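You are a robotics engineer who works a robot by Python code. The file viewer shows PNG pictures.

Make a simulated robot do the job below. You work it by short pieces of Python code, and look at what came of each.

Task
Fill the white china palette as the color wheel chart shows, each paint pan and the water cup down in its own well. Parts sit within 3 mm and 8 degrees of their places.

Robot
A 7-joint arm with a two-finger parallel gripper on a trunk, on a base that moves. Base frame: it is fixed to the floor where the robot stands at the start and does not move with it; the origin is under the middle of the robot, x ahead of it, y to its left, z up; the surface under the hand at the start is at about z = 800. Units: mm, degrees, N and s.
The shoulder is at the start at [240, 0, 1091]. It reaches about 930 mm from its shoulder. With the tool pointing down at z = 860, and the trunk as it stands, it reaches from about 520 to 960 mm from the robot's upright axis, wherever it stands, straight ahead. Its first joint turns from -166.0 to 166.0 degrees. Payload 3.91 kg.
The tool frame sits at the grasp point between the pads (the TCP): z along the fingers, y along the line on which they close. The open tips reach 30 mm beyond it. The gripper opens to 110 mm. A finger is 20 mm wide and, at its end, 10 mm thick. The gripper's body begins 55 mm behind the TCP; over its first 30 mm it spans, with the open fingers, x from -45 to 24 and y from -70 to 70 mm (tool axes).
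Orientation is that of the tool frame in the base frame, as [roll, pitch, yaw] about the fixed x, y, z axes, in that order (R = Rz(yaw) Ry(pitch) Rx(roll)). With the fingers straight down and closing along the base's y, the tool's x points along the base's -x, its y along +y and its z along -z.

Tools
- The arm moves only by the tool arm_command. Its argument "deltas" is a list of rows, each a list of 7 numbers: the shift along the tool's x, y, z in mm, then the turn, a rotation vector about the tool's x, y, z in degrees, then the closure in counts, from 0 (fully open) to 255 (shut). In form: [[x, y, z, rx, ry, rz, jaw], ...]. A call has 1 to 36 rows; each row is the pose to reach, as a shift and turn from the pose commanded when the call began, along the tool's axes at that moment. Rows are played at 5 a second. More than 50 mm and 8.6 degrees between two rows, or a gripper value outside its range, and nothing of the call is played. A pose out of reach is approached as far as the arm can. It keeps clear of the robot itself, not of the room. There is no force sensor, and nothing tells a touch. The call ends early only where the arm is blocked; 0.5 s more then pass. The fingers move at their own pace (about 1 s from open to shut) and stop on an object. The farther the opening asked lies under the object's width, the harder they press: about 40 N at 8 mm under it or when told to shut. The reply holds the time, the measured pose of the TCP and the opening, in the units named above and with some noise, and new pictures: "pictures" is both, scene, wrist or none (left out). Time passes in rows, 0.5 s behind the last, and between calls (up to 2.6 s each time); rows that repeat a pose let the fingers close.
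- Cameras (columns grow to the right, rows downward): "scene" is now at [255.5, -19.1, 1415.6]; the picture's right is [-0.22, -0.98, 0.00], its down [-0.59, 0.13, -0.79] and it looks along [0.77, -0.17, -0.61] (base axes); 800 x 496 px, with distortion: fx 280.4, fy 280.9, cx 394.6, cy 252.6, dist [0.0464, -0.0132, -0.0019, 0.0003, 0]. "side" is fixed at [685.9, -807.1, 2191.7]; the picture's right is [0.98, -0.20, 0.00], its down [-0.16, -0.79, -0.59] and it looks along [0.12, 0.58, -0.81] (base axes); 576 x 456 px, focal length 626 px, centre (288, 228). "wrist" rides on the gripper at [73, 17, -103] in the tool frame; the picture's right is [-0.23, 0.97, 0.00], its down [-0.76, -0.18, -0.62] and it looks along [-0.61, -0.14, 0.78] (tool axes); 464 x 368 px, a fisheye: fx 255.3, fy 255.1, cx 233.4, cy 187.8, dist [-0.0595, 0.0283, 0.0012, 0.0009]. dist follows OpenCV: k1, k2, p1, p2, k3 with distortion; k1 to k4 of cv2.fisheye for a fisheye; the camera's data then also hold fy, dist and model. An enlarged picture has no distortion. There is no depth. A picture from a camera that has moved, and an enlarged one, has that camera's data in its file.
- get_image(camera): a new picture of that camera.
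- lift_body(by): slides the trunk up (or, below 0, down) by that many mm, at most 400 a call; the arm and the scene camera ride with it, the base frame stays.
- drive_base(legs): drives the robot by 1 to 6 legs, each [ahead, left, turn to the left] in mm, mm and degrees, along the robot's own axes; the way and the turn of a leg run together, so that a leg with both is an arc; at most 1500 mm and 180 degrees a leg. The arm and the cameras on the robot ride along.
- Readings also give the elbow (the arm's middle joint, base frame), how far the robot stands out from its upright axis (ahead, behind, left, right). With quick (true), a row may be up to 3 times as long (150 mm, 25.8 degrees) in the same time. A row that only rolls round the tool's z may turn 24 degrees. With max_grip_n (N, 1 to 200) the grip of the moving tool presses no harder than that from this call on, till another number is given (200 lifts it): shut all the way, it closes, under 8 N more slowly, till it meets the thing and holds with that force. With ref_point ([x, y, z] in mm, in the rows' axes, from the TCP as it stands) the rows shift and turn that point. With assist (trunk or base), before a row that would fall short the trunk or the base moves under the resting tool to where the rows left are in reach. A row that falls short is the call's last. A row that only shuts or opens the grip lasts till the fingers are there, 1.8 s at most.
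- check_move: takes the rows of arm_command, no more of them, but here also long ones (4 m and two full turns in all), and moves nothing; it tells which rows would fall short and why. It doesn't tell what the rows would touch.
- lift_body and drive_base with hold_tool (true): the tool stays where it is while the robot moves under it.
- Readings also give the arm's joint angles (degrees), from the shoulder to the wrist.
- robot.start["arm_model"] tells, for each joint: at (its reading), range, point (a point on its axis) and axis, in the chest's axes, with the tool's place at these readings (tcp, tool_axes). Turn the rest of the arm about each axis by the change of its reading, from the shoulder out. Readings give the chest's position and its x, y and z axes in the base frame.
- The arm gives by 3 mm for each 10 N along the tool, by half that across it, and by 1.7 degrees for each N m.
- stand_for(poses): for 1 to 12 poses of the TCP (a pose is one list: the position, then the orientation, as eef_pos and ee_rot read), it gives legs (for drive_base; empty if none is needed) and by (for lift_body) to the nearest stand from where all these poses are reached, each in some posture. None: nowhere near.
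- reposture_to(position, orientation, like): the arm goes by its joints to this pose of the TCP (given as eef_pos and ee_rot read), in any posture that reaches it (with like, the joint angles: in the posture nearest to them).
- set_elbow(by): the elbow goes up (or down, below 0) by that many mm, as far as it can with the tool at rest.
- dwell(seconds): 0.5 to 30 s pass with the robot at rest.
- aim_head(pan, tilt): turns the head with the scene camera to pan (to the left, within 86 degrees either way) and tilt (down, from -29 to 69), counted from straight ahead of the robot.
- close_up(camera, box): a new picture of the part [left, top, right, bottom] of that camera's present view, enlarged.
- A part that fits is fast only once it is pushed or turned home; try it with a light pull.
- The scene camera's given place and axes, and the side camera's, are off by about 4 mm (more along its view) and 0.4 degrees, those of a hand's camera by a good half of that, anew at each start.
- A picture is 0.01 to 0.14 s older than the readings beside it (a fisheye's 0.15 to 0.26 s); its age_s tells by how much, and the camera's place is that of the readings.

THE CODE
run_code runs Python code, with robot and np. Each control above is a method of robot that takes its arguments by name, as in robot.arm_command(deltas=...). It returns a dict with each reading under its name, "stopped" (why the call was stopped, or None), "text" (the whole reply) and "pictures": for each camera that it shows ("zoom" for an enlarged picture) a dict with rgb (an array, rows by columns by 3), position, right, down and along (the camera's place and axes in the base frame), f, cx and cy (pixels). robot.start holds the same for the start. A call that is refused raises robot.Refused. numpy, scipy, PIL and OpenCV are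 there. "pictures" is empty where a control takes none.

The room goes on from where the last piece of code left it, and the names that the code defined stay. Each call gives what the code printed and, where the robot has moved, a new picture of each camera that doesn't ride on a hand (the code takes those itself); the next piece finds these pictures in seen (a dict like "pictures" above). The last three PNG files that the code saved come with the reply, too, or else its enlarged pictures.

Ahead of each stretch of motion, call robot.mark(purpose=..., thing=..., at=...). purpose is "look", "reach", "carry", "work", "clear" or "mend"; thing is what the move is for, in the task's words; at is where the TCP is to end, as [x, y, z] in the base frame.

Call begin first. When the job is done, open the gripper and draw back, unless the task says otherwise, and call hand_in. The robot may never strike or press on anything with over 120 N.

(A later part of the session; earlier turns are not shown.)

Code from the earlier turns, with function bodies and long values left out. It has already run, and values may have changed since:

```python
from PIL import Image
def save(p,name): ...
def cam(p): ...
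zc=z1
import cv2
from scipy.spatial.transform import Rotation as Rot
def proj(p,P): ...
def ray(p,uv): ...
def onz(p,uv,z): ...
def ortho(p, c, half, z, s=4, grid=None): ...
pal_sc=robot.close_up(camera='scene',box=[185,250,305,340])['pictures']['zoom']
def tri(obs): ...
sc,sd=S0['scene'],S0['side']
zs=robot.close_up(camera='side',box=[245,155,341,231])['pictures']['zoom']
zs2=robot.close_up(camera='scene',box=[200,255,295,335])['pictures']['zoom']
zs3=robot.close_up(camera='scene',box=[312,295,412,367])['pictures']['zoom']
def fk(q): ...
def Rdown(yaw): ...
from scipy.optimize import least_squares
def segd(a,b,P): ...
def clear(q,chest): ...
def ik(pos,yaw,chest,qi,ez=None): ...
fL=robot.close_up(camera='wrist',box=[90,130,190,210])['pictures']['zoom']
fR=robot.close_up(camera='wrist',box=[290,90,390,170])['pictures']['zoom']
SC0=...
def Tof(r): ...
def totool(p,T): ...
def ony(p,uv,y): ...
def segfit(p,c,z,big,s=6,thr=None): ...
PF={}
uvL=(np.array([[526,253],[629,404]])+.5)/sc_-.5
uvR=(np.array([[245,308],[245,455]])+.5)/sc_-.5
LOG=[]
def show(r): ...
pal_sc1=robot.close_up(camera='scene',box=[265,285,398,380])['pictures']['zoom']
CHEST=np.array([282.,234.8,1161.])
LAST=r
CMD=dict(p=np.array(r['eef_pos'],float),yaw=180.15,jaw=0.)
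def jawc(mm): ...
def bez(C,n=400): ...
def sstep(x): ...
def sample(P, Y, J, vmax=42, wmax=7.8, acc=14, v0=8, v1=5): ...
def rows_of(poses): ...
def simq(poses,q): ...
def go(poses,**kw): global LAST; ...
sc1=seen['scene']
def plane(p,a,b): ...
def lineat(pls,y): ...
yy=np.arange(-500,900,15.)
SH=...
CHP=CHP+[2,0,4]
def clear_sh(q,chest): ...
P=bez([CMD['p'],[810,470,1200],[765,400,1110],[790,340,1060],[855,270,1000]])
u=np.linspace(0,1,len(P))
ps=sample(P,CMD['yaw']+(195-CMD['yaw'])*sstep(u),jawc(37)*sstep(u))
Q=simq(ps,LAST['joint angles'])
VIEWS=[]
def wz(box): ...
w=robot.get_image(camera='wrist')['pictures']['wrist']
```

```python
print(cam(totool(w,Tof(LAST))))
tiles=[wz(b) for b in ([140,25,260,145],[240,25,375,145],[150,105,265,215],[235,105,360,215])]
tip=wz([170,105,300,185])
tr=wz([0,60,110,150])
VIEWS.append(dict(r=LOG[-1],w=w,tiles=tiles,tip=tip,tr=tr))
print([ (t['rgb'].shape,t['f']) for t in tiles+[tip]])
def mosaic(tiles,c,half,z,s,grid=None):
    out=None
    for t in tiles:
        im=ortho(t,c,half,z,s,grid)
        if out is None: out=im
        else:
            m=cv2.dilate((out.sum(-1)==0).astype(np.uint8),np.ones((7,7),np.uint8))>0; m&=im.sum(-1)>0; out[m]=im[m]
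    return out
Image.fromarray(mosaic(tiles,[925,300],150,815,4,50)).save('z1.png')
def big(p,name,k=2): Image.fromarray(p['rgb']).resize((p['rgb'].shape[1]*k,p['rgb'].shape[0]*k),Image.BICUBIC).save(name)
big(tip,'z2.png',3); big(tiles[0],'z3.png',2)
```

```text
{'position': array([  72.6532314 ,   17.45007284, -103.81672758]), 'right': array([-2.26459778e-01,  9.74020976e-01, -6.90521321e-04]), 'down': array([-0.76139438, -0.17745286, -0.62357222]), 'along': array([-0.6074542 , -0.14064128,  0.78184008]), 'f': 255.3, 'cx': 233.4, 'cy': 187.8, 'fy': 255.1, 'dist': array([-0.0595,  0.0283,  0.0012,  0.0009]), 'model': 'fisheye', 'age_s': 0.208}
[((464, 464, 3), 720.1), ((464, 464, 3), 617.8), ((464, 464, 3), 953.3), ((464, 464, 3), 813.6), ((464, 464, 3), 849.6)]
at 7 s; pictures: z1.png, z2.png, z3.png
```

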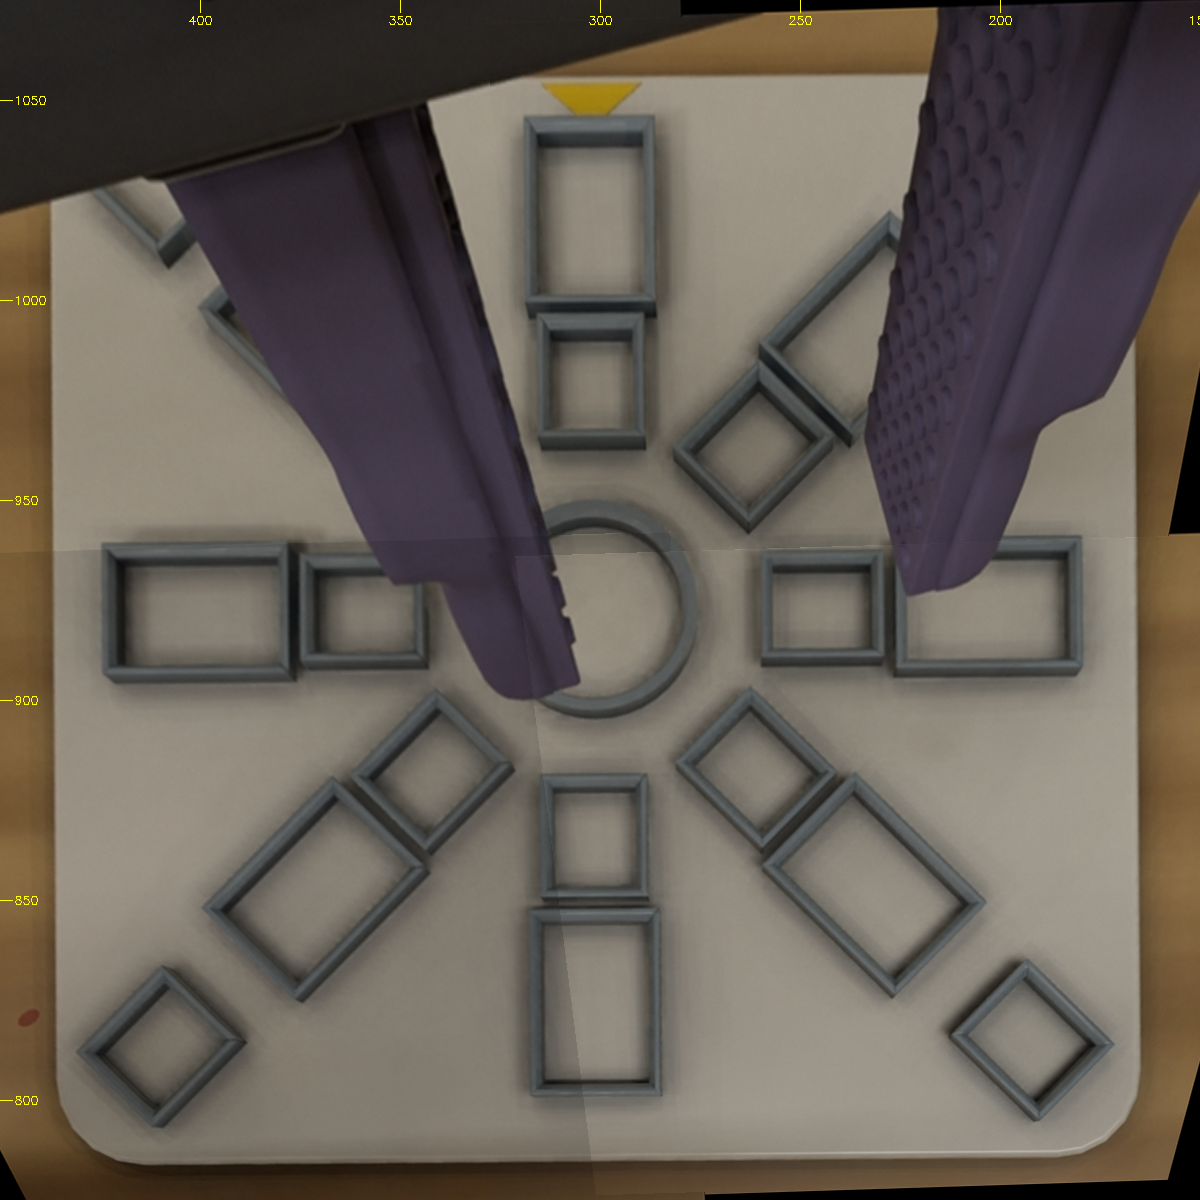

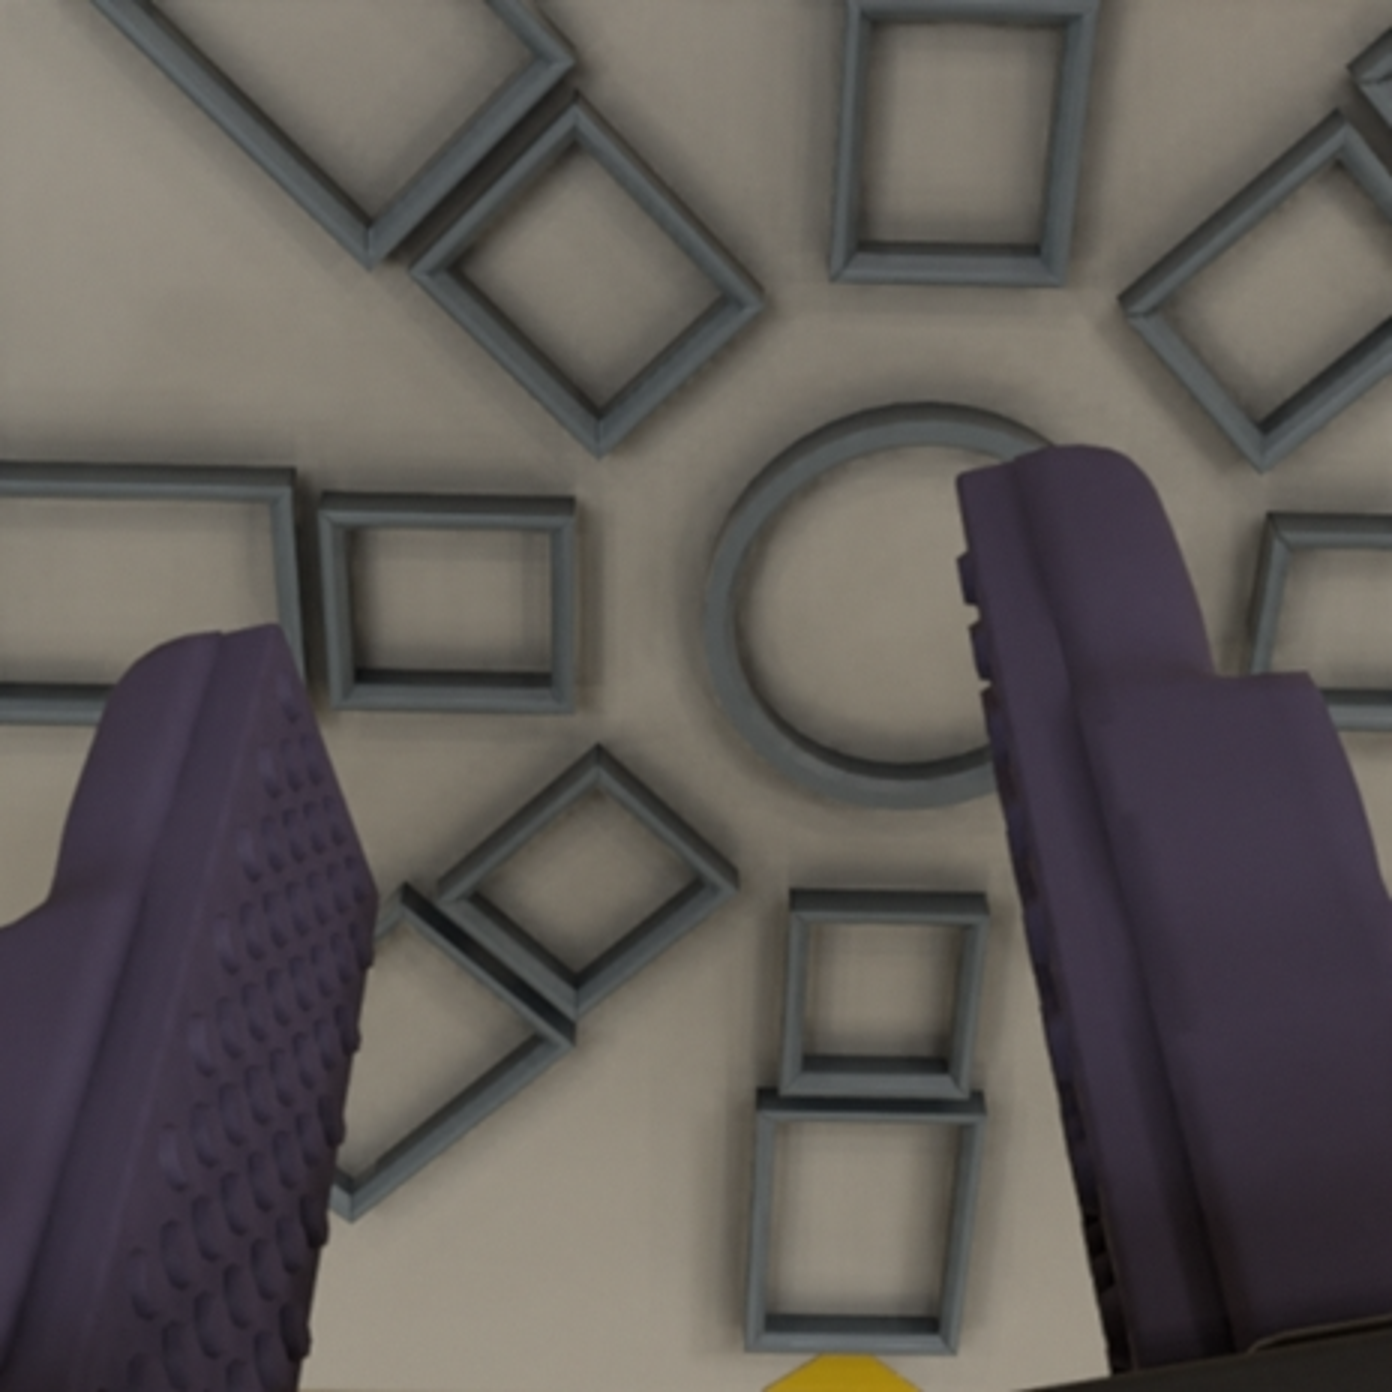

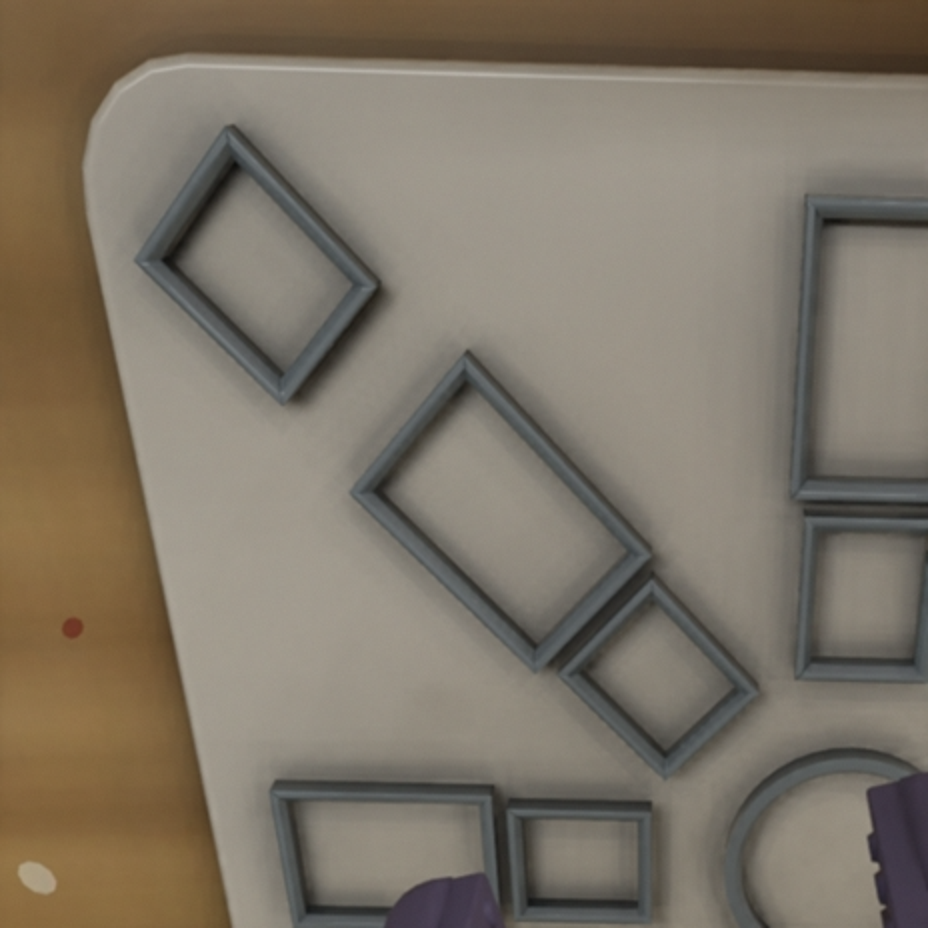

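```python
from scipy.ndimage import map_coordinates, gaussian_filter1d
def adj(p,d):
    # d: shift (mm) and turn (deg) in the camera's own axes
    B=np.stack([p['right'],p['down'],p['along']],1); U,_,Vt=np.linalg.svd(B); B=U@Vt
    B2=B@Rot.from_rotvec(np.radians(d[3:6])).as_matrix(); q=dict(p)
    q['position']=p['position']+B@d[:3]; q['right'],q['down'],q['along']=B2.T; return q
PM=dict(x=923.,y=301.5,a=0.45,zf=809.,h=6.,r1=57.,r2=98.5,r3=154.,Ls=31.,Ws=27.,Ll=47.,Wl=33.,t=3.,ch=1.5,Ro=26.,tc=3.5)
def wells(m):
    out=[]
    for k in range(8):
        th=m['a']+45*k
        for nm,r,L,W in (('S',m['r1'],m['Ls'],m['Ws']),('L',m['r2'],m['Ll'],m['Wl']),('C',m['r3'],m['Ls'],m['Ws'])):
            if nm=='C' and k%2==0: continue
            out.append((nm,k,np.array([m['x']+r*np.cos(np.radians(th)),m['y']+r*np.sin(np.radians(th))]),th,L,W))
    return out
FR=np.linspace(-.75,.75,7)
def pal_pts(m,C,face=None):
    # edge points, 2D normal pointing to the light side, and which faces look at the camera
    P=[];N=[];I=[];ID=[]
    for wi,(nm,k,c,th,L,W) in enumerate(wells(m)):
        for s in range(4):
            if (nm=='S' and s==0) or (nm=='L' and s==2): sides=(1,)
            else: sides=(0,1)
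            n=np.array([np.cos(np.radians(th+90*s)),np.sin(np.radians(th+90*s))]); tt=np.array([-n[1],n[0]])
            a,b=(L/2,W/2) if s%2==0 else (W/2,L/2)
            for inner in sides:
                P.append(c+n*(a-inner*m['t'])+FR[:,None]*tt*(b-m['t']-1)); N.append(np.tile(n*(1-2*inner),(len(FR),1))); I+= [inner]*len(FR); ID+=[wi]*len(FR)
    an=np.radians(np.arange(0,360,10.)); n=np.stack([np.cos(an),np.sin(an)],1); c=np.array([m['x'],m['y']])
    P+= [c+n*m['Ro'],c+n*(m['Ro']-m['tc'])]; N+=[n,-n]; I+=[0]*36+[1]*36; ID+=[20]*72
    P=np.vstack(P);N=np.vstack(N);I=np.array(I)
    if face is None: face=((C[:2]-P)*N).sum(1)>0
    z=np.where(face,m['zf'],m['zf']+m['h']-I*m['ch'])
    return np.c_[P,z],np.c_[N,0*z],face,np.array(ID)
def profiles(p,P,N,rng,n=41):
    T=np.cross(N,[0,0,1.]); uv=proj(p,P); t2=proj(p,P+T*.5)-uv; t2/=np.linalg.norm(t2,axis=1,keepdims=True)
    n2=np.stack([-t2[:,1],t2[:,0]],1); dn=proj(p,P+N)-uv; sc=(dn*n2).sum(1); n2*=np.sign(sc)[:,None]; sc=np.abs(sc)
    s=np.linspace(-rng,rng,n); 
    if '_f' not in p: p['_f']=p['rgb'].astype(np.float32)
    prof=0
    for o in (-.5,0,.5):
        X=(uv+t2*o*sc[:,None])[:,None,:]+n2[:,None,:]*(s[None,:,None]*sc[:,None,None])
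        prof=prof+cv2.remap(p['_f'],X[...,0].astype(np.float32),X[...,1].astype(np.float32),cv2.INTER_LINEAR)/3
    H,W=p['rgb'].shape[:2]; ins=(X[...,0].min(1)>2)&(X[...,0].max(1)<W-3)&(X[...,1].min(1)>2)&(X[...,1].max(1)<H-3)&((P-p['position'])@p['along']>10)
    return uv,n2,sc,s,prof,ins
def peak(g,s):
    i=np.clip(g.argmax(1),1,len(s)-2); r=np.arange(len(g)); a,b,c=g[r,i-1],g[r,i],g[r,i+1]
    o=np.clip(.5*(a-c)/np.minimum(a-2*b+c,-1e-6),-1,1); return i,s[i]+o*(s[1]-s[0]),b
def pal_meas(p,m,rng=1.6):
    P,N,face,ID=pal_pts(m,p['position']); n=int(2*(rng+.8)/.08)|1
    uv,n2,sc,s,prof,ins=profiles(p,P,N,rng+.8,n)
    g=gaussian_filter1d(prof[...,0],2.5,axis=1,order=1,mode='nearest'); g[:,np.abs(s)>rng]=-1e3
    i,d,st=peak(g,s); r=np.arange(len(P)); li=prof[r,np.clip(i+9,0,n-1)]; dk=prof[r,np.clip(i-9,0,n-1)]
    ok=ins&(np.abs(d)<rng-.15)&(li[:,0]-dk[:,0]>14)&(li[:,0]>=li[:,2])&(li[:,2]>.72*li[:,0])&(li[:,1]>.86*li[:,0])&(li[:,1]<1.08*li[:,0])&(dk[:,1]>=dk[:,0]-3)&(dk[:,1]>.82*dk[:,2])&(dk[:,0]>.6*dk[:,1])
    return dict(uv=uv+n2*(d*sc)[:,None],n2=n2,sc=sc,ok=ok,face=face,ID=ID)
def pal_res(p,m,M,P=None):
    if P is None: P=pal_pts(m,None,M['face'])[0]
    k=M['ok']; return ((proj(p,P[k])-M['uv'][k])*M['n2'][k]).sum(1)/M['sc'][k]
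def pal_fit(groups,m,keys,D,pri,rngs=(2.5,1.6,1.0)):
    m=dict(m); D=np.array(D,float)
    for rg in rngs:
        Ms=[[pal_meas(adj(p,D[g]),m,rg) for p in G] for g,G in enumerate(groups)]
        def f(x):
            mm=dict(m,**dict(zip(keys,x))); DD=x[len(keys):].reshape(-1,6); out=[]
            for g,G in enumerate(groups):
                P=pal_pts(mm,None,Ms[g][0]['face'])[0]
                for p,M in zip(G,Ms[g]): out.append(pal_res(adj(p,DD[g]),mm,M,P)/.15)
            return np.concatenate(out+[(DD/pri).ravel()])
        s=least_squares(f,np.r_[[m[k] for k in keys],D.ravel()],loss='soft_l1',x_scale='jac',max_nfev=25)
        m.update(zip(keys,s.x)); D=s.x[len(keys):].reshape(-1,6)
    print('n',len(s.fun),'med',np.median(np.abs(s.fun))*.15)
    return m,D
m1,D1=pal_fit([tiles],PM,['x','y','a','r1','r2','r3','Ls','Ws','Ll','Wl','t','h','ch','Ro','tc'],np.zeros((1,6)),np.array([[.01,.01,.01,.2,.2,.001]]))
print({k:round(v,2) for k,v in m1.items()},D1.round(2))
def draw_pal(p,m,k=2,rng=1.):
    M=pal_meas(p,m,rng); im=cv2.resize(p['rgb'],None,fx=k,fy=k,interpolation=cv2.INTER_CUBIC); P=pal_pts(m,p['position'])[0]
    for u,o in zip(proj(p,P),M['ok']):
        if np.all(np.abs(u)<3000): cv2.circle(im,tuple(int(round(x)) for x in (u+.5)*k-.5),2,(0,255,0) if o else (255,0,0),-1)
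    return im
Image.fromarray(draw_pal(adj(tip,D1[0]),m1,3)).save('z1.png')
```

```text
n 1073 med 0.04470494054366801
{'x': np.float64(924.93), 'y': np.float64(302.52), 'a': np.float64(0.45), 'zf': 809.0, 'h': np.float64(5.56), 'r1': np.float64(57.73), 'r2': np.float64(99.56), 'r3': np.float64(155.33), 'Ls': np.float64(31.02), 'Ws': np.float64(27.13), 'Ll': np.float64(46.96), 'Wl': np.float64(33.11), 't': np.float64(3.21), 'ch': np.float64(1.94), 'Ro': np.float64(26.47), 'tc': np.float64(4.11)} [[ 0.    0.   -0.   -0.14  0.07  0.  ]]
at 7 s; pictures: z1.png
```

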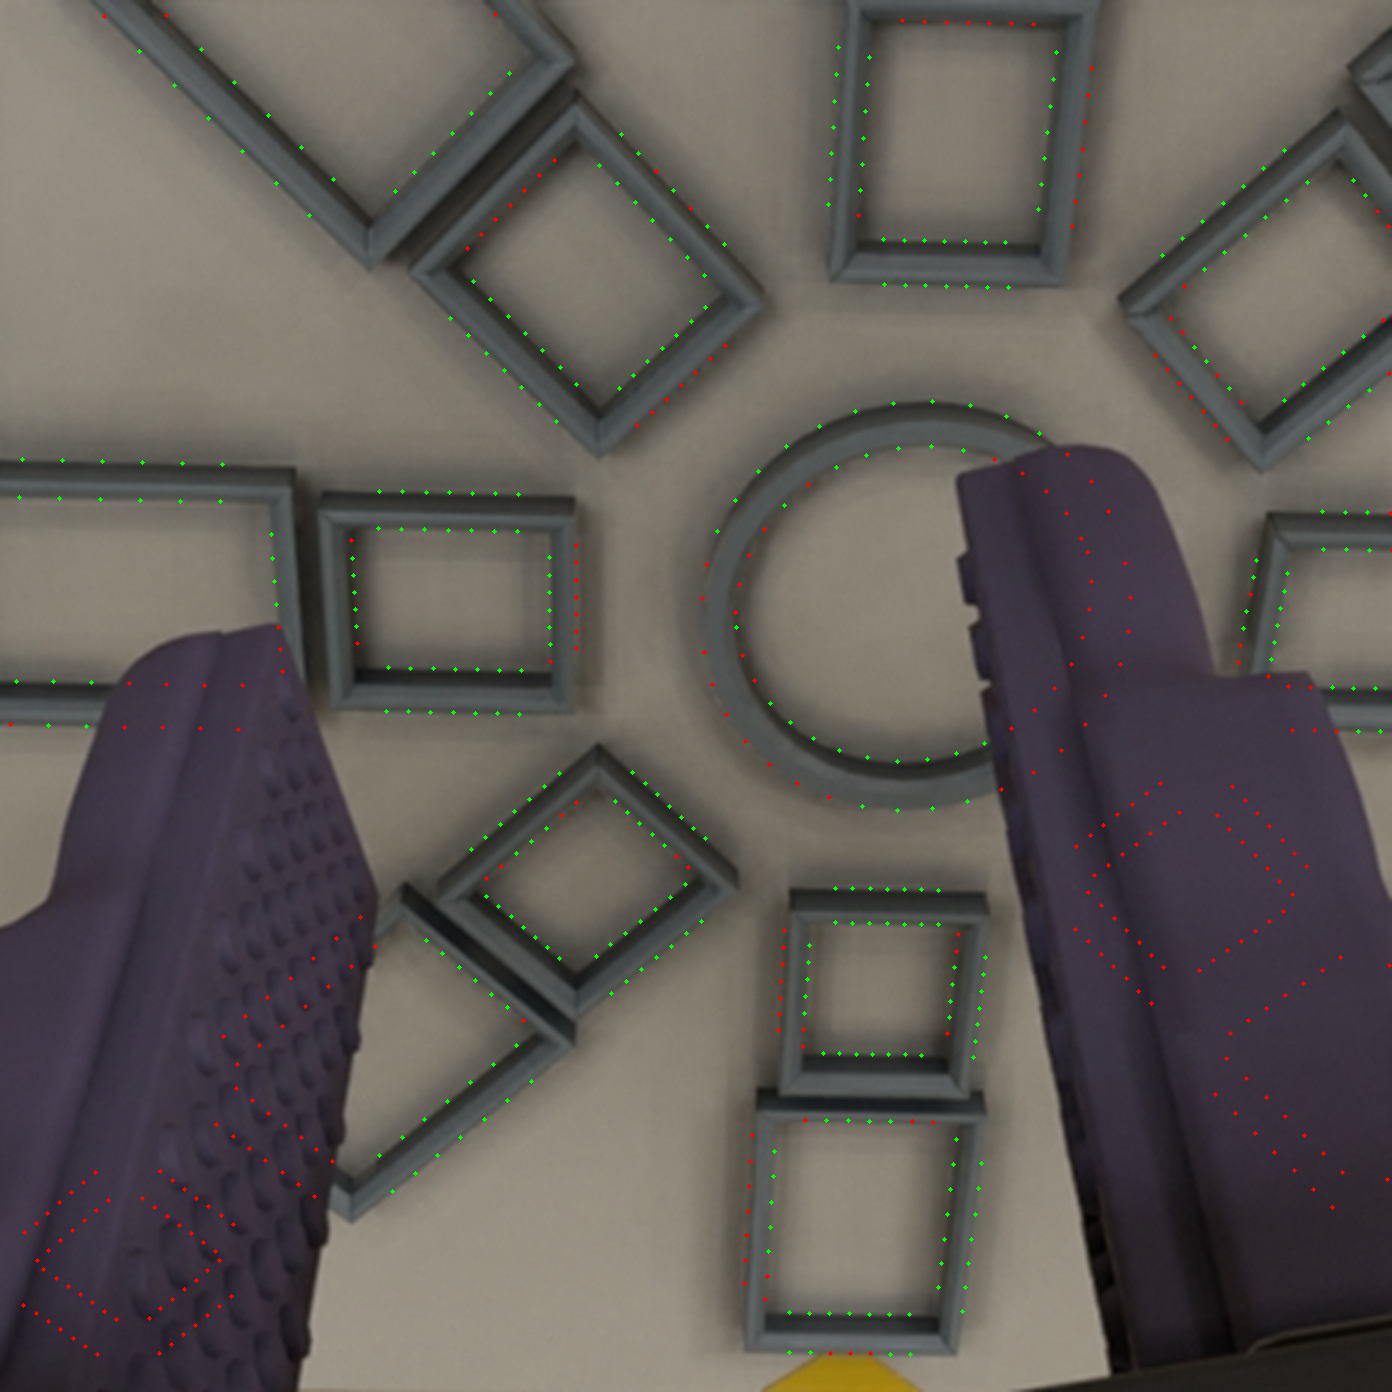

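```python
PM=dict(m1)
DIM={'L':[36.,22.],'S':[20.,16.]}
def kind(k): return 'L' if k[0]=='L' else 'S'
FP=np.linspace(-.75,.75,9)
def rect_pts(x,y,a,z,L,W):
    P=[];N=[]
    for s in range(4):
        n=np.array([np.cos(np.radians(a+90*s)),np.sin(np.radians(a+90*s)),0]); tt=np.array([-n[1],n[0],0]); A,B=(L/2,W/2) if s%2==0 else (W/2,L/2)
        P.append(np.array([x,y,z])+n*A+FP[:,None]*tt*B); N.append(np.tile(n,(len(FP),1)))
    return np.vstack(P),np.vstack(N)
def pan_meas(p,pose,dim,rng=1.2):
    P,N=rect_pts(*pose,*dim); n=int(2*(rng+.8)/.08)|1
    uv,n2,sc,s,prof,ins=profiles(p,P,N,rng+.8,n)
    Pi,_=rect_pts(*pose,dim[0]*.5,dim[1]*.5); ui=proj(p,Pi).astype(np.float32)
    col=np.median(cv2.remap(p['_f'],ui[None,:,0],ui[None,:,1],cv2.INTER_LINEAR)[0],0)
    wv=np.array([185,178,168.])-col; wv=np.maximum(wv,0)+1e-3; wv/=np.linalg.norm(wv)
    f=prof@wv; g=gaussian_filter1d(f,2.5,axis=1,order=1,mode='nearest'); g[:,np.abs(s)>rng]=-1e3
    i,d,st=peak(g,s); r=np.arange(len(P)); li=prof[r,np.clip(i+8,0,n-1)]; dk=prof[r,np.clip(i-10,0,n-1)]
    ok=ins&(np.abs(d)<rng-.12)&((li-dk)@wv>18)&(np.linalg.norm(dk-col,axis=1)<.35*np.linalg.norm(col)+22)&(li.min(1)>70)
    return dict(uv=uv+n2*(d*sc)[:,None],n2=n2,sc=sc,ok=ok)
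def pan_res(p,pose,dim,M):
    P,_=rect_pts(*pose,*dim); k=M['ok']; return ((proj(p,P[k])-M['uv'][k])*M['n2'][k]).sum(1)/M['sc'][k]
def pan_fit(ps_,pose,dim,free=(0,1,2),rngs=(2.,1.,.7)):
    x=np.r_[pose,dim].astype(float); free=list(free)
    for rg in rngs:
        Ms=[pan_meas(p,x[:4],x[4:],rg) for p in ps_]
        if sum(M['ok'].sum() for M in Ms)<10: return x,0,9
        def f(v):
            y=x.copy(); y[free]=v; return np.concatenate([pan_res(p,y[:4],y[4:],M) for p,M in zip(ps_,Ms)]+[(v-x[free])*.01])/.1
        s=least_squares(f,x[free],loss='soft_l1'); x[free]=s.x
    return x,len(s.fun)-len(free),np.median(np.abs(s.fun))*.1
def outline(p,pose,dim,im,k,col=(0,255,0)):
    for u in proj(p,rect_pts(*pose,*dim)[0]):
        if np.all(np.abs(u)<3000): cv2.circle(im,tuple(int(round(x)) for x in (u+.5)*k-.5),1,col,-1)
SCM={}
for k,f in PF.items():
    x,n,e=pan_fit(SC0,[*f[0],f[1],818],DIM[kind(k)],free=(0,1,2,4,5)); SCM[k]=x; print(k,x.round(1),n,round(e,2))
for k in ('Lblue','Syellow','Sgreen','Lpurple'):
    f=segfit(tr,PF[k][0]+[-7,3],818,k[0]=='L'); x,n,e=pan_fit([tr],[*f[0],f[1],818],DIM[kind(k)],free=(0,1,2,4,5)); print(k,x.round(1),n,round(e,2),(x-SCM[k]).round(1))
for nm,G,d in (('sc0',[pal_sc,zs2],[12,-3]),('sc1',[pal_sc1],[8,-1]),('sd',[zs],[-2,-2])):
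    m0=dict(PM,x=PM['x']+d[0],y=PM['y']+d[1]); 
    m,D=pal_fit([G],m0,['x','y','a','zf'],np.zeros((1,6)),np.full((1,6),.001),rngs=(4,3,2,1.2)); print(nm,[round(m[k],2) for k in('x','y','a','zf')])
```

```text
Lblue [880.1  49.1 141.4 818.   37.   23.1] 36 0.02
Syellow [887.5 -44.6  24.1 818.   21.   17.1] 72 0.04
Sgreen [897.9 -95.   63.8 818.   21.   17.3] 33 0.03
black [ 891.5 -208.4    5.4  818.    21.2   16.8] 36 0.04
white [ 848.5 -196.3  172.7  818.    20.    16.1] 18 0.08
Lyellow [ 830.7 -149.2   39.2  818.    37.2   23.1] 72 0.03
Lpurple [823.6 -53.5  81.5 818.   37.1  23.2] 72 0.07
brown [ 819.8 -100.9   32.2  818.    21.1   17. ] 72 0.03
Sred [ 808.1 -201.7  150.   818.    21.1   16.9] 72 0.03
Spurple [802.7  10.8  93.8 818.   21.   17.2] 108 0.03
gray [ 759.5 -184.7  176.2  818.    21.2   17. ] 108 0.04
Spink [ 752.3 -235.3  131.4  818.    21.2   17.1] 100 0.02
Lgreen [753.7  25.6 141.1 818.   37.1  23.1] 106 0.02
Lorange [ 745.3 -106.1   75.4  818.    37.1   23.1] 108 0.05
Lpink [ 709.5 -184.7   37.7  818.    37.2   23.1] 85 0.02
Sorange [ 706.9 -240.7   25.1  818.    21.1   17. ] 36 0.01
Sblue [693.1 -91.1 151.  818.   21.1  16.9] 108 0.02
Steal [684.4  61.  163.8 818.   21.2  17.1] 54 0.02
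Lteal [664.1  14.6 148.1 818.   37.2  23.1] 72 0.01
Lred [ 645.5 -184.2   23.3  818.    37.1   22.9] 101 0.02
Lblue [869.3  50.9 142.2 818.   36.8  22.8] 36 0.01 [-10.9   1.8   0.8   0.   -0.2  -0.3]
Syellow [878.3 -42.4  24.7 818.   20.9  16.7] 27 0.01 [-9.2  2.3  0.6  0.  -0.1 -0.3]
Sgreen [889.3 -92.8  64.8 818.   21.   16.8] 34 0.03 [-8.6  2.2  1.   0.   0.  -0.5]
Lpurple [814.5 -52.3  82.5 818.   37.2  22.8] 32 0.02 [-9.1  1.2  1.   0.   0.1 -0.4]
n 1459 med 0.10741005583838519
sc0 [np.float64(932.03), np.float64(297.53), np.float64(-0.05), np.float64(812.45)]
n 749 med 0.12013480851870809
sc1 [np.float64(930.47), np.float64(300.76), np.float64(-0.29), np.float64(813.42)]
n 870 med 0.08088375169386347
sd [np.float64(921.44), np.float64(299.77), np.float64(0.55), np.float64(812.2)]
at 7 s; pictures: none, as the robot has not moved
```

```python
DIM={'L':[37.,23.],'S':[21.,17.]}; BODY={'L':[39.,25.],'S':[23.,19.]}
def rot2(a): a=np.radians(a); return np.array([[np.cos(a),-np.sin(a)],[np.sin(a),np.cos(a)]])
MAP={k:np.r_[rot2(.6)@(x[:2]-[860,-35])+[860-9.3,-35+2],x[2]+.7,818] for k,x in SCM.items()}
def dry(ps,verbose=False):
    Q=simq(ps,LAST['joint angles']); c=[clear(q,CHEST).min() for q in Q]; s=min(clear_sh(q,CHEST) for q in Q)
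    if verbose:
        for (p,y,j),q in zip(ps,Q): print(p.round(),round(y),q.round(),clear(q,CHEST))
    txt=robot.check_move(deltas=rows_of(ps))['text']
    print('dry: n',len(ps),'chart',min(c),'shelf',s,'qend',Q[-1].round(),txt)
    return min(min(c),s) if 'every row is in reach' in txt else -1
t=MAP['Lred']; print(t)
P=bez([CMD['p'],[870,130,985],[760,-110,965],[t[0],t[1],960],[t[0],t[1],885]]); u=np.linspace(0,1,len(P))
ps=sample(P,CMD['yaw']+(180+t[2]-CMD['yaw'])*sstep(u),0*u+jawc(37))
if dry(ps)>35:
    r=go(ps)
    w=robot.get_image(camera='wrist')['pictures']['wrist']; big(w,'z1.png')
    print(cam(totool(w,Tof(LAST))))
```

```text
[ 637.79525392 -184.3974328    24.00365061  818.        ]
dry: n 17 chart 48.0 shelf 111 qend [  8.  95. 105. 105.  88.  75.  44.] every row is in reach
n 17 stop None t 11.2 err [-0.5 -0.3 -0.2] rot [179.9, 0.4, -155.8] cmdyaw 204.0 open 37.8 q [  8.  95. 105. 104.  89.  75.  44.] elb [733.3, 150.0, 1184.0] ch [281.4, 236.4, 1161.7] clr 69.0
{'position': array([  72.49286002,   17.07360839, -102.6789518 ]), 'right': array([-0.22609454,  0.97412765,  0.00127859]), 'down': array([-0.76176029, -0.17594139, -0.62350517]), 'along': array([-0.60703323, -0.14199195,  0.78181028]), 'f': 255.3, 'cx': 233.4, 'cy': 187.8, 'fy': 255.1, 'dist': array([-0.0595,  0.0283,  0.0012,  0.0009]), 'model': 'fisheye', 'age_s': 0.228}
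at 11 s; pictures: scene, side, z1.png
```

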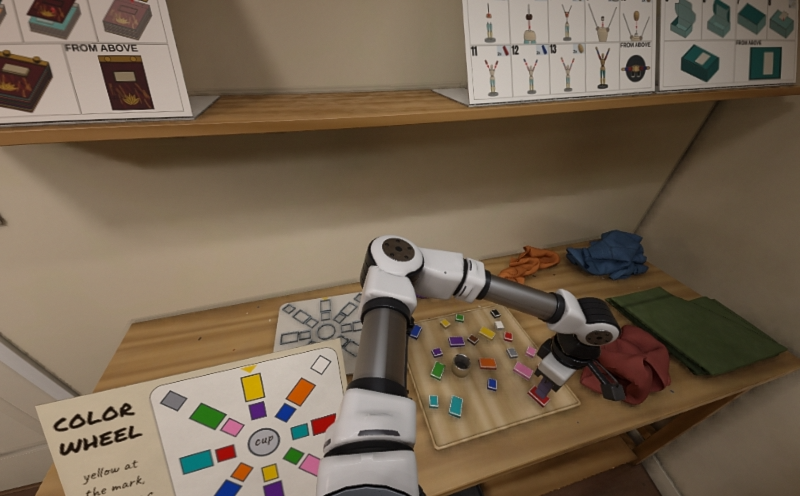

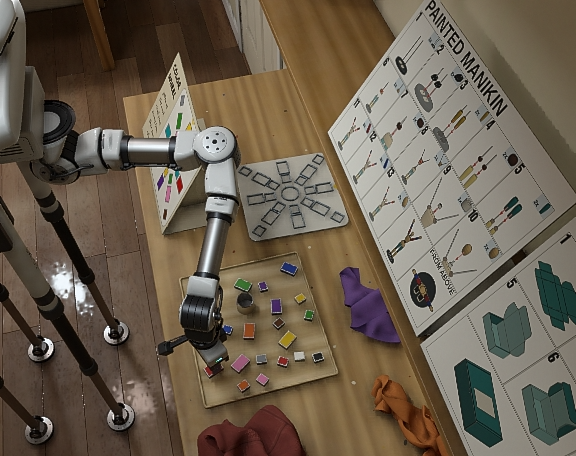

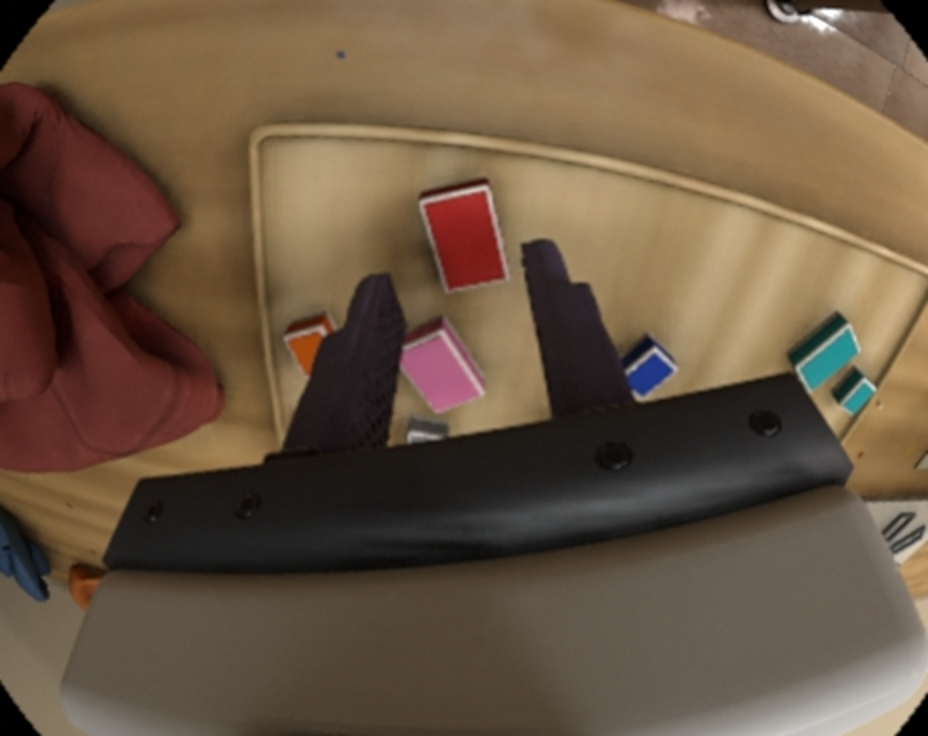

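```python
# nominal mount of the wrist camera in the tool frame
def Bof(p):
    B=np.stack([p['right'],p['down'],p['along']],1); U,_,Vt=np.linalg.svd(B); return U@Vt
MB=Bof(dict(right=np.array([-.2264,.9740,0]),down=np.array([-.7613,-.1774,-.6236]),along=np.array([-.6075,-.1406,.7817]))); MP=np.array([72.5,17.,-103.2])
def intool(p,mp=None,mb=None):
    q=dict(p); q['position']=MP.copy() if mp is None else mp; q['right'],q['down'],q['along']=(MB if mb is None else mb).T; return q
def toolpose(p):
    R=Bof(p)@MB.T; return p['position']-R@MP,R
def shifted(p,dy): q=dict(p); q['position']=p['position']+[0,dy,0]; return q
tp=intool(tip); px=lambda u:(np.array(u)+.5)/3-.5
print('L near',tri([(shifted(intool(fL),36.05),uvL[0]),(tp,px([278,625]))]))
print('L far',tri([(shifted(intool(fL),36.05),uvL[1]),(tp,px([376,892]))]))
print('R near',tri([(shifted(intool(fR),-36.05),uvR[0]),(tp,px([957,478]))]))
for v,c in ((VIEWS[0]['w'],VIEWS[0]['r']['cmd']),(w,CMD)):
    t,R=toolpose(v); print(t-c['p'],Rot.from_matrix(R@Rdown(c['yaw']).T).as_rotvec(degrees=True).round(2))
def zoom_at(w,P,half_mm,minpx=39):
    uv=proj(w,np.array(P,float)); h=max(minpx,half_mm*w['f']/np.linalg.norm(np.array(P)-w['position']))
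    return wz([max(0,uv[0]-h),max(0,uv[1]-h),min(464,uv[0]+h),min(368,uv[1]+h)])
V=dict(r=LOG[-1],w=w,pans={})
for k in ('Lred','Lpink','Sblue','Lteal','Steal'):
    z=zoom_at(w,[*MAP[k][:2],818],28); V['pans'][k]=z
    f=segfit(z,MAP[k][:2],818,k[0]=='L'); x,n,e=pan_fit([z],[*f[0],f[1],818],DIM[kind(k)],free=(0,1,2,4,5)); x2,n,e2=pan_fit([z],x[:4],DIM[kind(k)],free=(0,1,2,3))
    print(k,x.round(2),n,round(e,2),x2[:4].round(2),round(e2,2),(x[:3]-MAP[k][:3]).round(1))
VIEWS.append(V)
big(V['pans']['Lred'],'z1.png',2)
```

```text
L near (array([ 11.7, -20.8,  30.7]), array([0., 0.]))
L far (array([ -7.3, -20.8,  31. ]), array([0.1, 0.1]))
R near (array([11.9, 18.8, 30.4]), array([0.1, 0.1]))
[-0.27283896  0.02523095 -0.78943293] [ 0.06  0.23 -0.1 ]
[-0.50313284 -0.38191593 -0.73320777] [ 0.16 -0.33  0.21]
Lred [ 637.06 -184.72   24.37  818.     36.43   22.56] 33 0.0 [ 638.27 -184.49   24.34  815.22] 0.02 [-0.7 -0.3  0.4]
Lpink [ 700.03 -184.32   38.69  818.     36.57   23.07] 20 0.0 [ 701.53 -184.01   38.7   816.01] 0.0 [-1.8 -0.1  0.3]
Sblue [681.9  -92.58 152.09 818.    20.63  16.86] 30 0.0 [683.43 -91.23 152.23 815.84] 0.03 [-2.5 -1.8  0.4]
Lteal [651.27  10.22 149.21 818.    36.23  22.94] 36 0.01 [652.83  13.95 149.17 814.99] 0.07 [-3.  -4.3  0.4]
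Steal [670.18  56.01 164.99 818.    20.51  17.36] 27 0.01 [672.61  61.72 165.02 813.98] 0.01 [-3.9 -5.2  0.5]
at 11 s; pictures: z1.png
```

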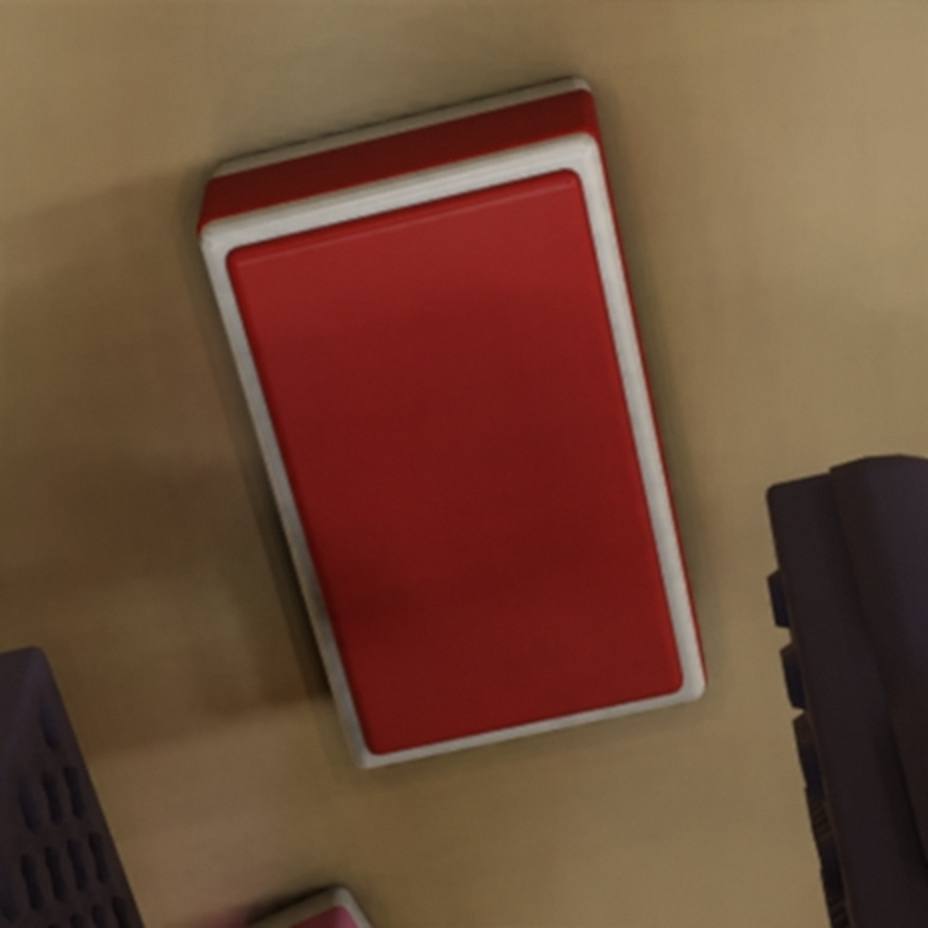

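```python
z=V['pans']['Lred']; p2=lambda u:(np.array(u,float)+.5)/2-.5
x=np.array([638.27,-184.49,24.34,815.22])
def inpan(p,x):
    R=np.eye(3); R[:2,:2]=rot2(x[2]); return totool(p,(np.array([x[0],x[1],x[3]]),R))
zp=inpan(z,x); print(zp['position'])
for zz in (-0.5,-1.5): print(onz(zp,p2([[530,732],[278,500],[650,420],[656,420]]),zz).round(2))
def onx(p,uv,x):
    d=ray(p,uv); t=(x-p['position'][0])/d[...,0]; return p['position']+d*t[...,None]
for xx in (-19.5,-20): print(onx(zp,p2([[400,174],[398,135],[396,120]]),xx).round(2))
big_=cv2.resize(z['rgb'][20:150,180:320],None,fx=7,fy=7,interpolation=cv2.INTER_CUBIC); Image.fromarray(big_).save('z1.png')
# height from the slanting scene view
zq=inpan(zs3,SCM['Lorange'][:4]); print(zq['position'])
for yy_ in (12.5,13): print(ony(zq,p2([[1140,343],[1140,356],[1140,382],[1140,393]]),yy_).round(2))
Image.fromarray(cv2.resize(zs3['rgb'][110:210,505:640],None,fx=8,fy=8,interpolation=cv2.INTER_CUBIC)).save('z2.png')
```

```text
[-74.13696351  17.2816562  171.78      ]
[[ 19.45   0.09  -0.5 ]
 [ -1.43 -12.55  -0.5 ]
 [ -1.2   12.68  -0.5 ]
 [ -1.11  13.06  -0.5 ]]
[[ 1.999e+01 -1.000e-02 -1.500e+00]
 [-1.010e+00 -1.272e+01 -1.500e+00]
 [-7.800e-01  1.265e+01 -1.500e+00]
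 [-6.900e-01  1.304e+01 -1.500e+00]]
[[-19.5    0.35  -3.11]
 [-19.5    0.07 -10.95]
 [-19.5   -0.13 -14.17]]
[[-20.     0.5   -1.51]
 [-20.     0.23  -9.27]
 [-20.     0.03 -12.47]]
[-38.92866467 495.88450246 597.6       ]
[[-2.200e-01  1.250e+01  1.110e+00]
 [-1.500e-01  1.250e+01 -2.730e+00]
 [-1.000e-02  1.250e+01 -1.048e+01]
 [ 4.000e-02  1.250e+01 -1.379e+01]]
[[ -0.26  13.     1.73]
 [ -0.19  13.    -2.1 ]
 [ -0.05  13.    -9.85]
 [  0.    13.   -13.15]]
at 11 s; pictures: z1.png, z2.png
```

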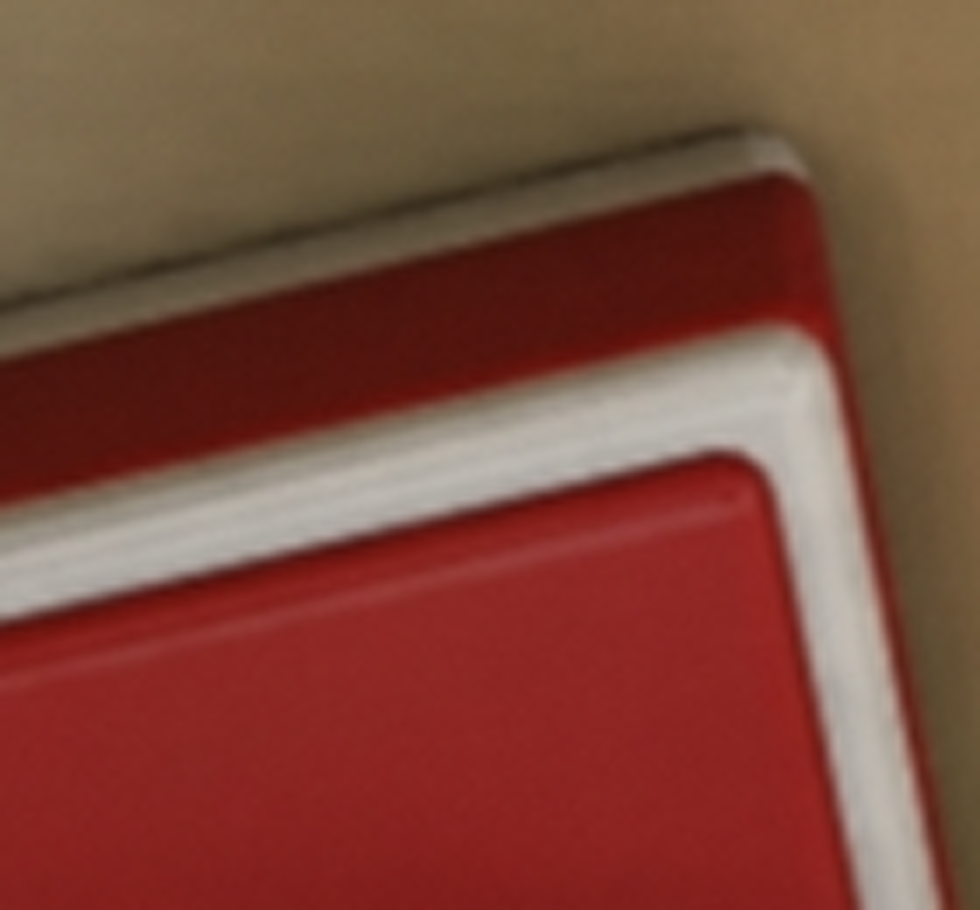

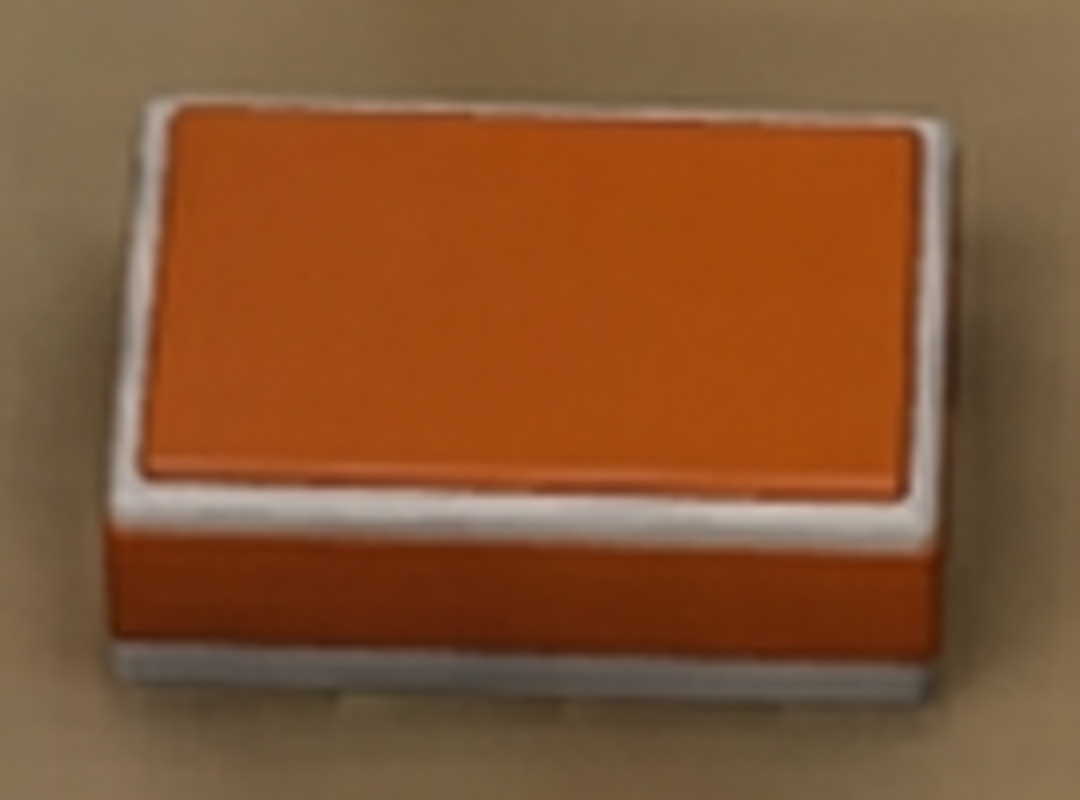

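```python
def mkcal(rot,tipn=np.array([2.25,-1.0,30.7])):
    c=MB.T@(tipn-MP); B2=MB@Rot.from_rotvec(np.radians(rot)).as_matrix()
    pos=np.array([0,0,30.])-B2@c; return np.r_[MB.T@(pos-MP),rot]
CAL=mkcal(np.array([-.14,.07,0.])); print(CAL)
def C(p): return adj(p,CAL)
def yawof(R): return np.degrees(np.arctan2(R[1,0],R[0,0]))
def wrap(a,m=360): return (a+m/2)%m-m/2
def tipw(p): t,R=toolpose(p); return t+R@[0,0,30.]
def line(p1,y1=None,j1=None,**kw):
    u=np.linspace(0,1,60); y1=CMD['yaw'] if y1 is None else y1; j1=CMD['jaw'] if j1 is None else j1
    e=sstep(u/.55); P=CMD['p']+np.stack([e,e,u],1)*(p1-CMD['p'])
    return sample(P,CMD['yaw']+(y1-CMD['yaw'])*e,CMD['jaw']+(j1-CMD['jaw'])*u,**kw)
x,n,e=pan_fit([C(V['pans']['Lred'])],[638,-184.5,24.3,815.2],DIM['L'],free=(0,1,2,3),rngs=(3,2,1,.7)); print(x.round(2),n,e)
GD=6.5
d=np.r_[x[:2],x[3]-GD]-tipw(w); dy=wrap(x[2]-yawof(toolpose(w)[1]),180); print(d,dy)
ps=line(CMD['p']+d,CMD['yaw']+dy,vmax=20,acc=8,v0=5,v1=2.5)
r=go(ps)
w=robot.get_image(camera='wrist')['pictures']['wrist']; z=zoom_at(w,[*x[:2],x[3]],28); big(z,'z1.png')
V2=dict(r=LOG[-1],w=w,pans={'Lred':z}); VIEWS.append(V2)
x2,n,e=pan_fit([C(z)],x[:4],DIM['L'],free=(0,1,2,3)); print(x2.round(2),n,e,'tip',tipw(w).round(2),yawof(toolpose(w)[1]))
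x3,n,e=pan_fit([C(z),C(V['pans']['Lred'])],x[:4],DIM['L'],free=(0,1,2,3,4,5)); print(x3.round(2),n,e)
t,R=toolpose(w); print(t-CMD['p'],Rot.from_matrix(R@Rdown(CMD['yaw']).T).as_rotvec(degrees=True).round(2))
```

```text
[ 1.30050996  1.60612565  0.61168676 -0.14        0.07        0.        ]
[ 639.93 -182.62   24.36  816.09   37.     23.  ] 33 0.026435800137766186
[  2.46201341   2.07636075 -44.67390189] 0.14106597305340074
n 5 stop None t 12.5 err [ 1.6  0.  -0.1] rot [179.9, 0.4, -155.9] cmdyaw 204.1 open 37.8 q [  9.  92. 109. 102.  93.  72.  44.] elb [733.3, 143.7, 1162.9] ch [281.5, 236.3, 1161.7] clr 56.0
[ 641.65 -182.24   24.    815.21   37.     23.  ] 11 0.0049218329052873825 tip [ 641.85 -183.63  809.9 ] -155.9164286912121
[ 636.91 -183.22   24.34  822.99   35.56   21.96] 40 0.010850738622979885
[ 1.47337989 -1.3305831  -0.4268185 ] [ 0.05 -0.22 -0.06]
at 13 s; pictures: scene, side, z1.png
```

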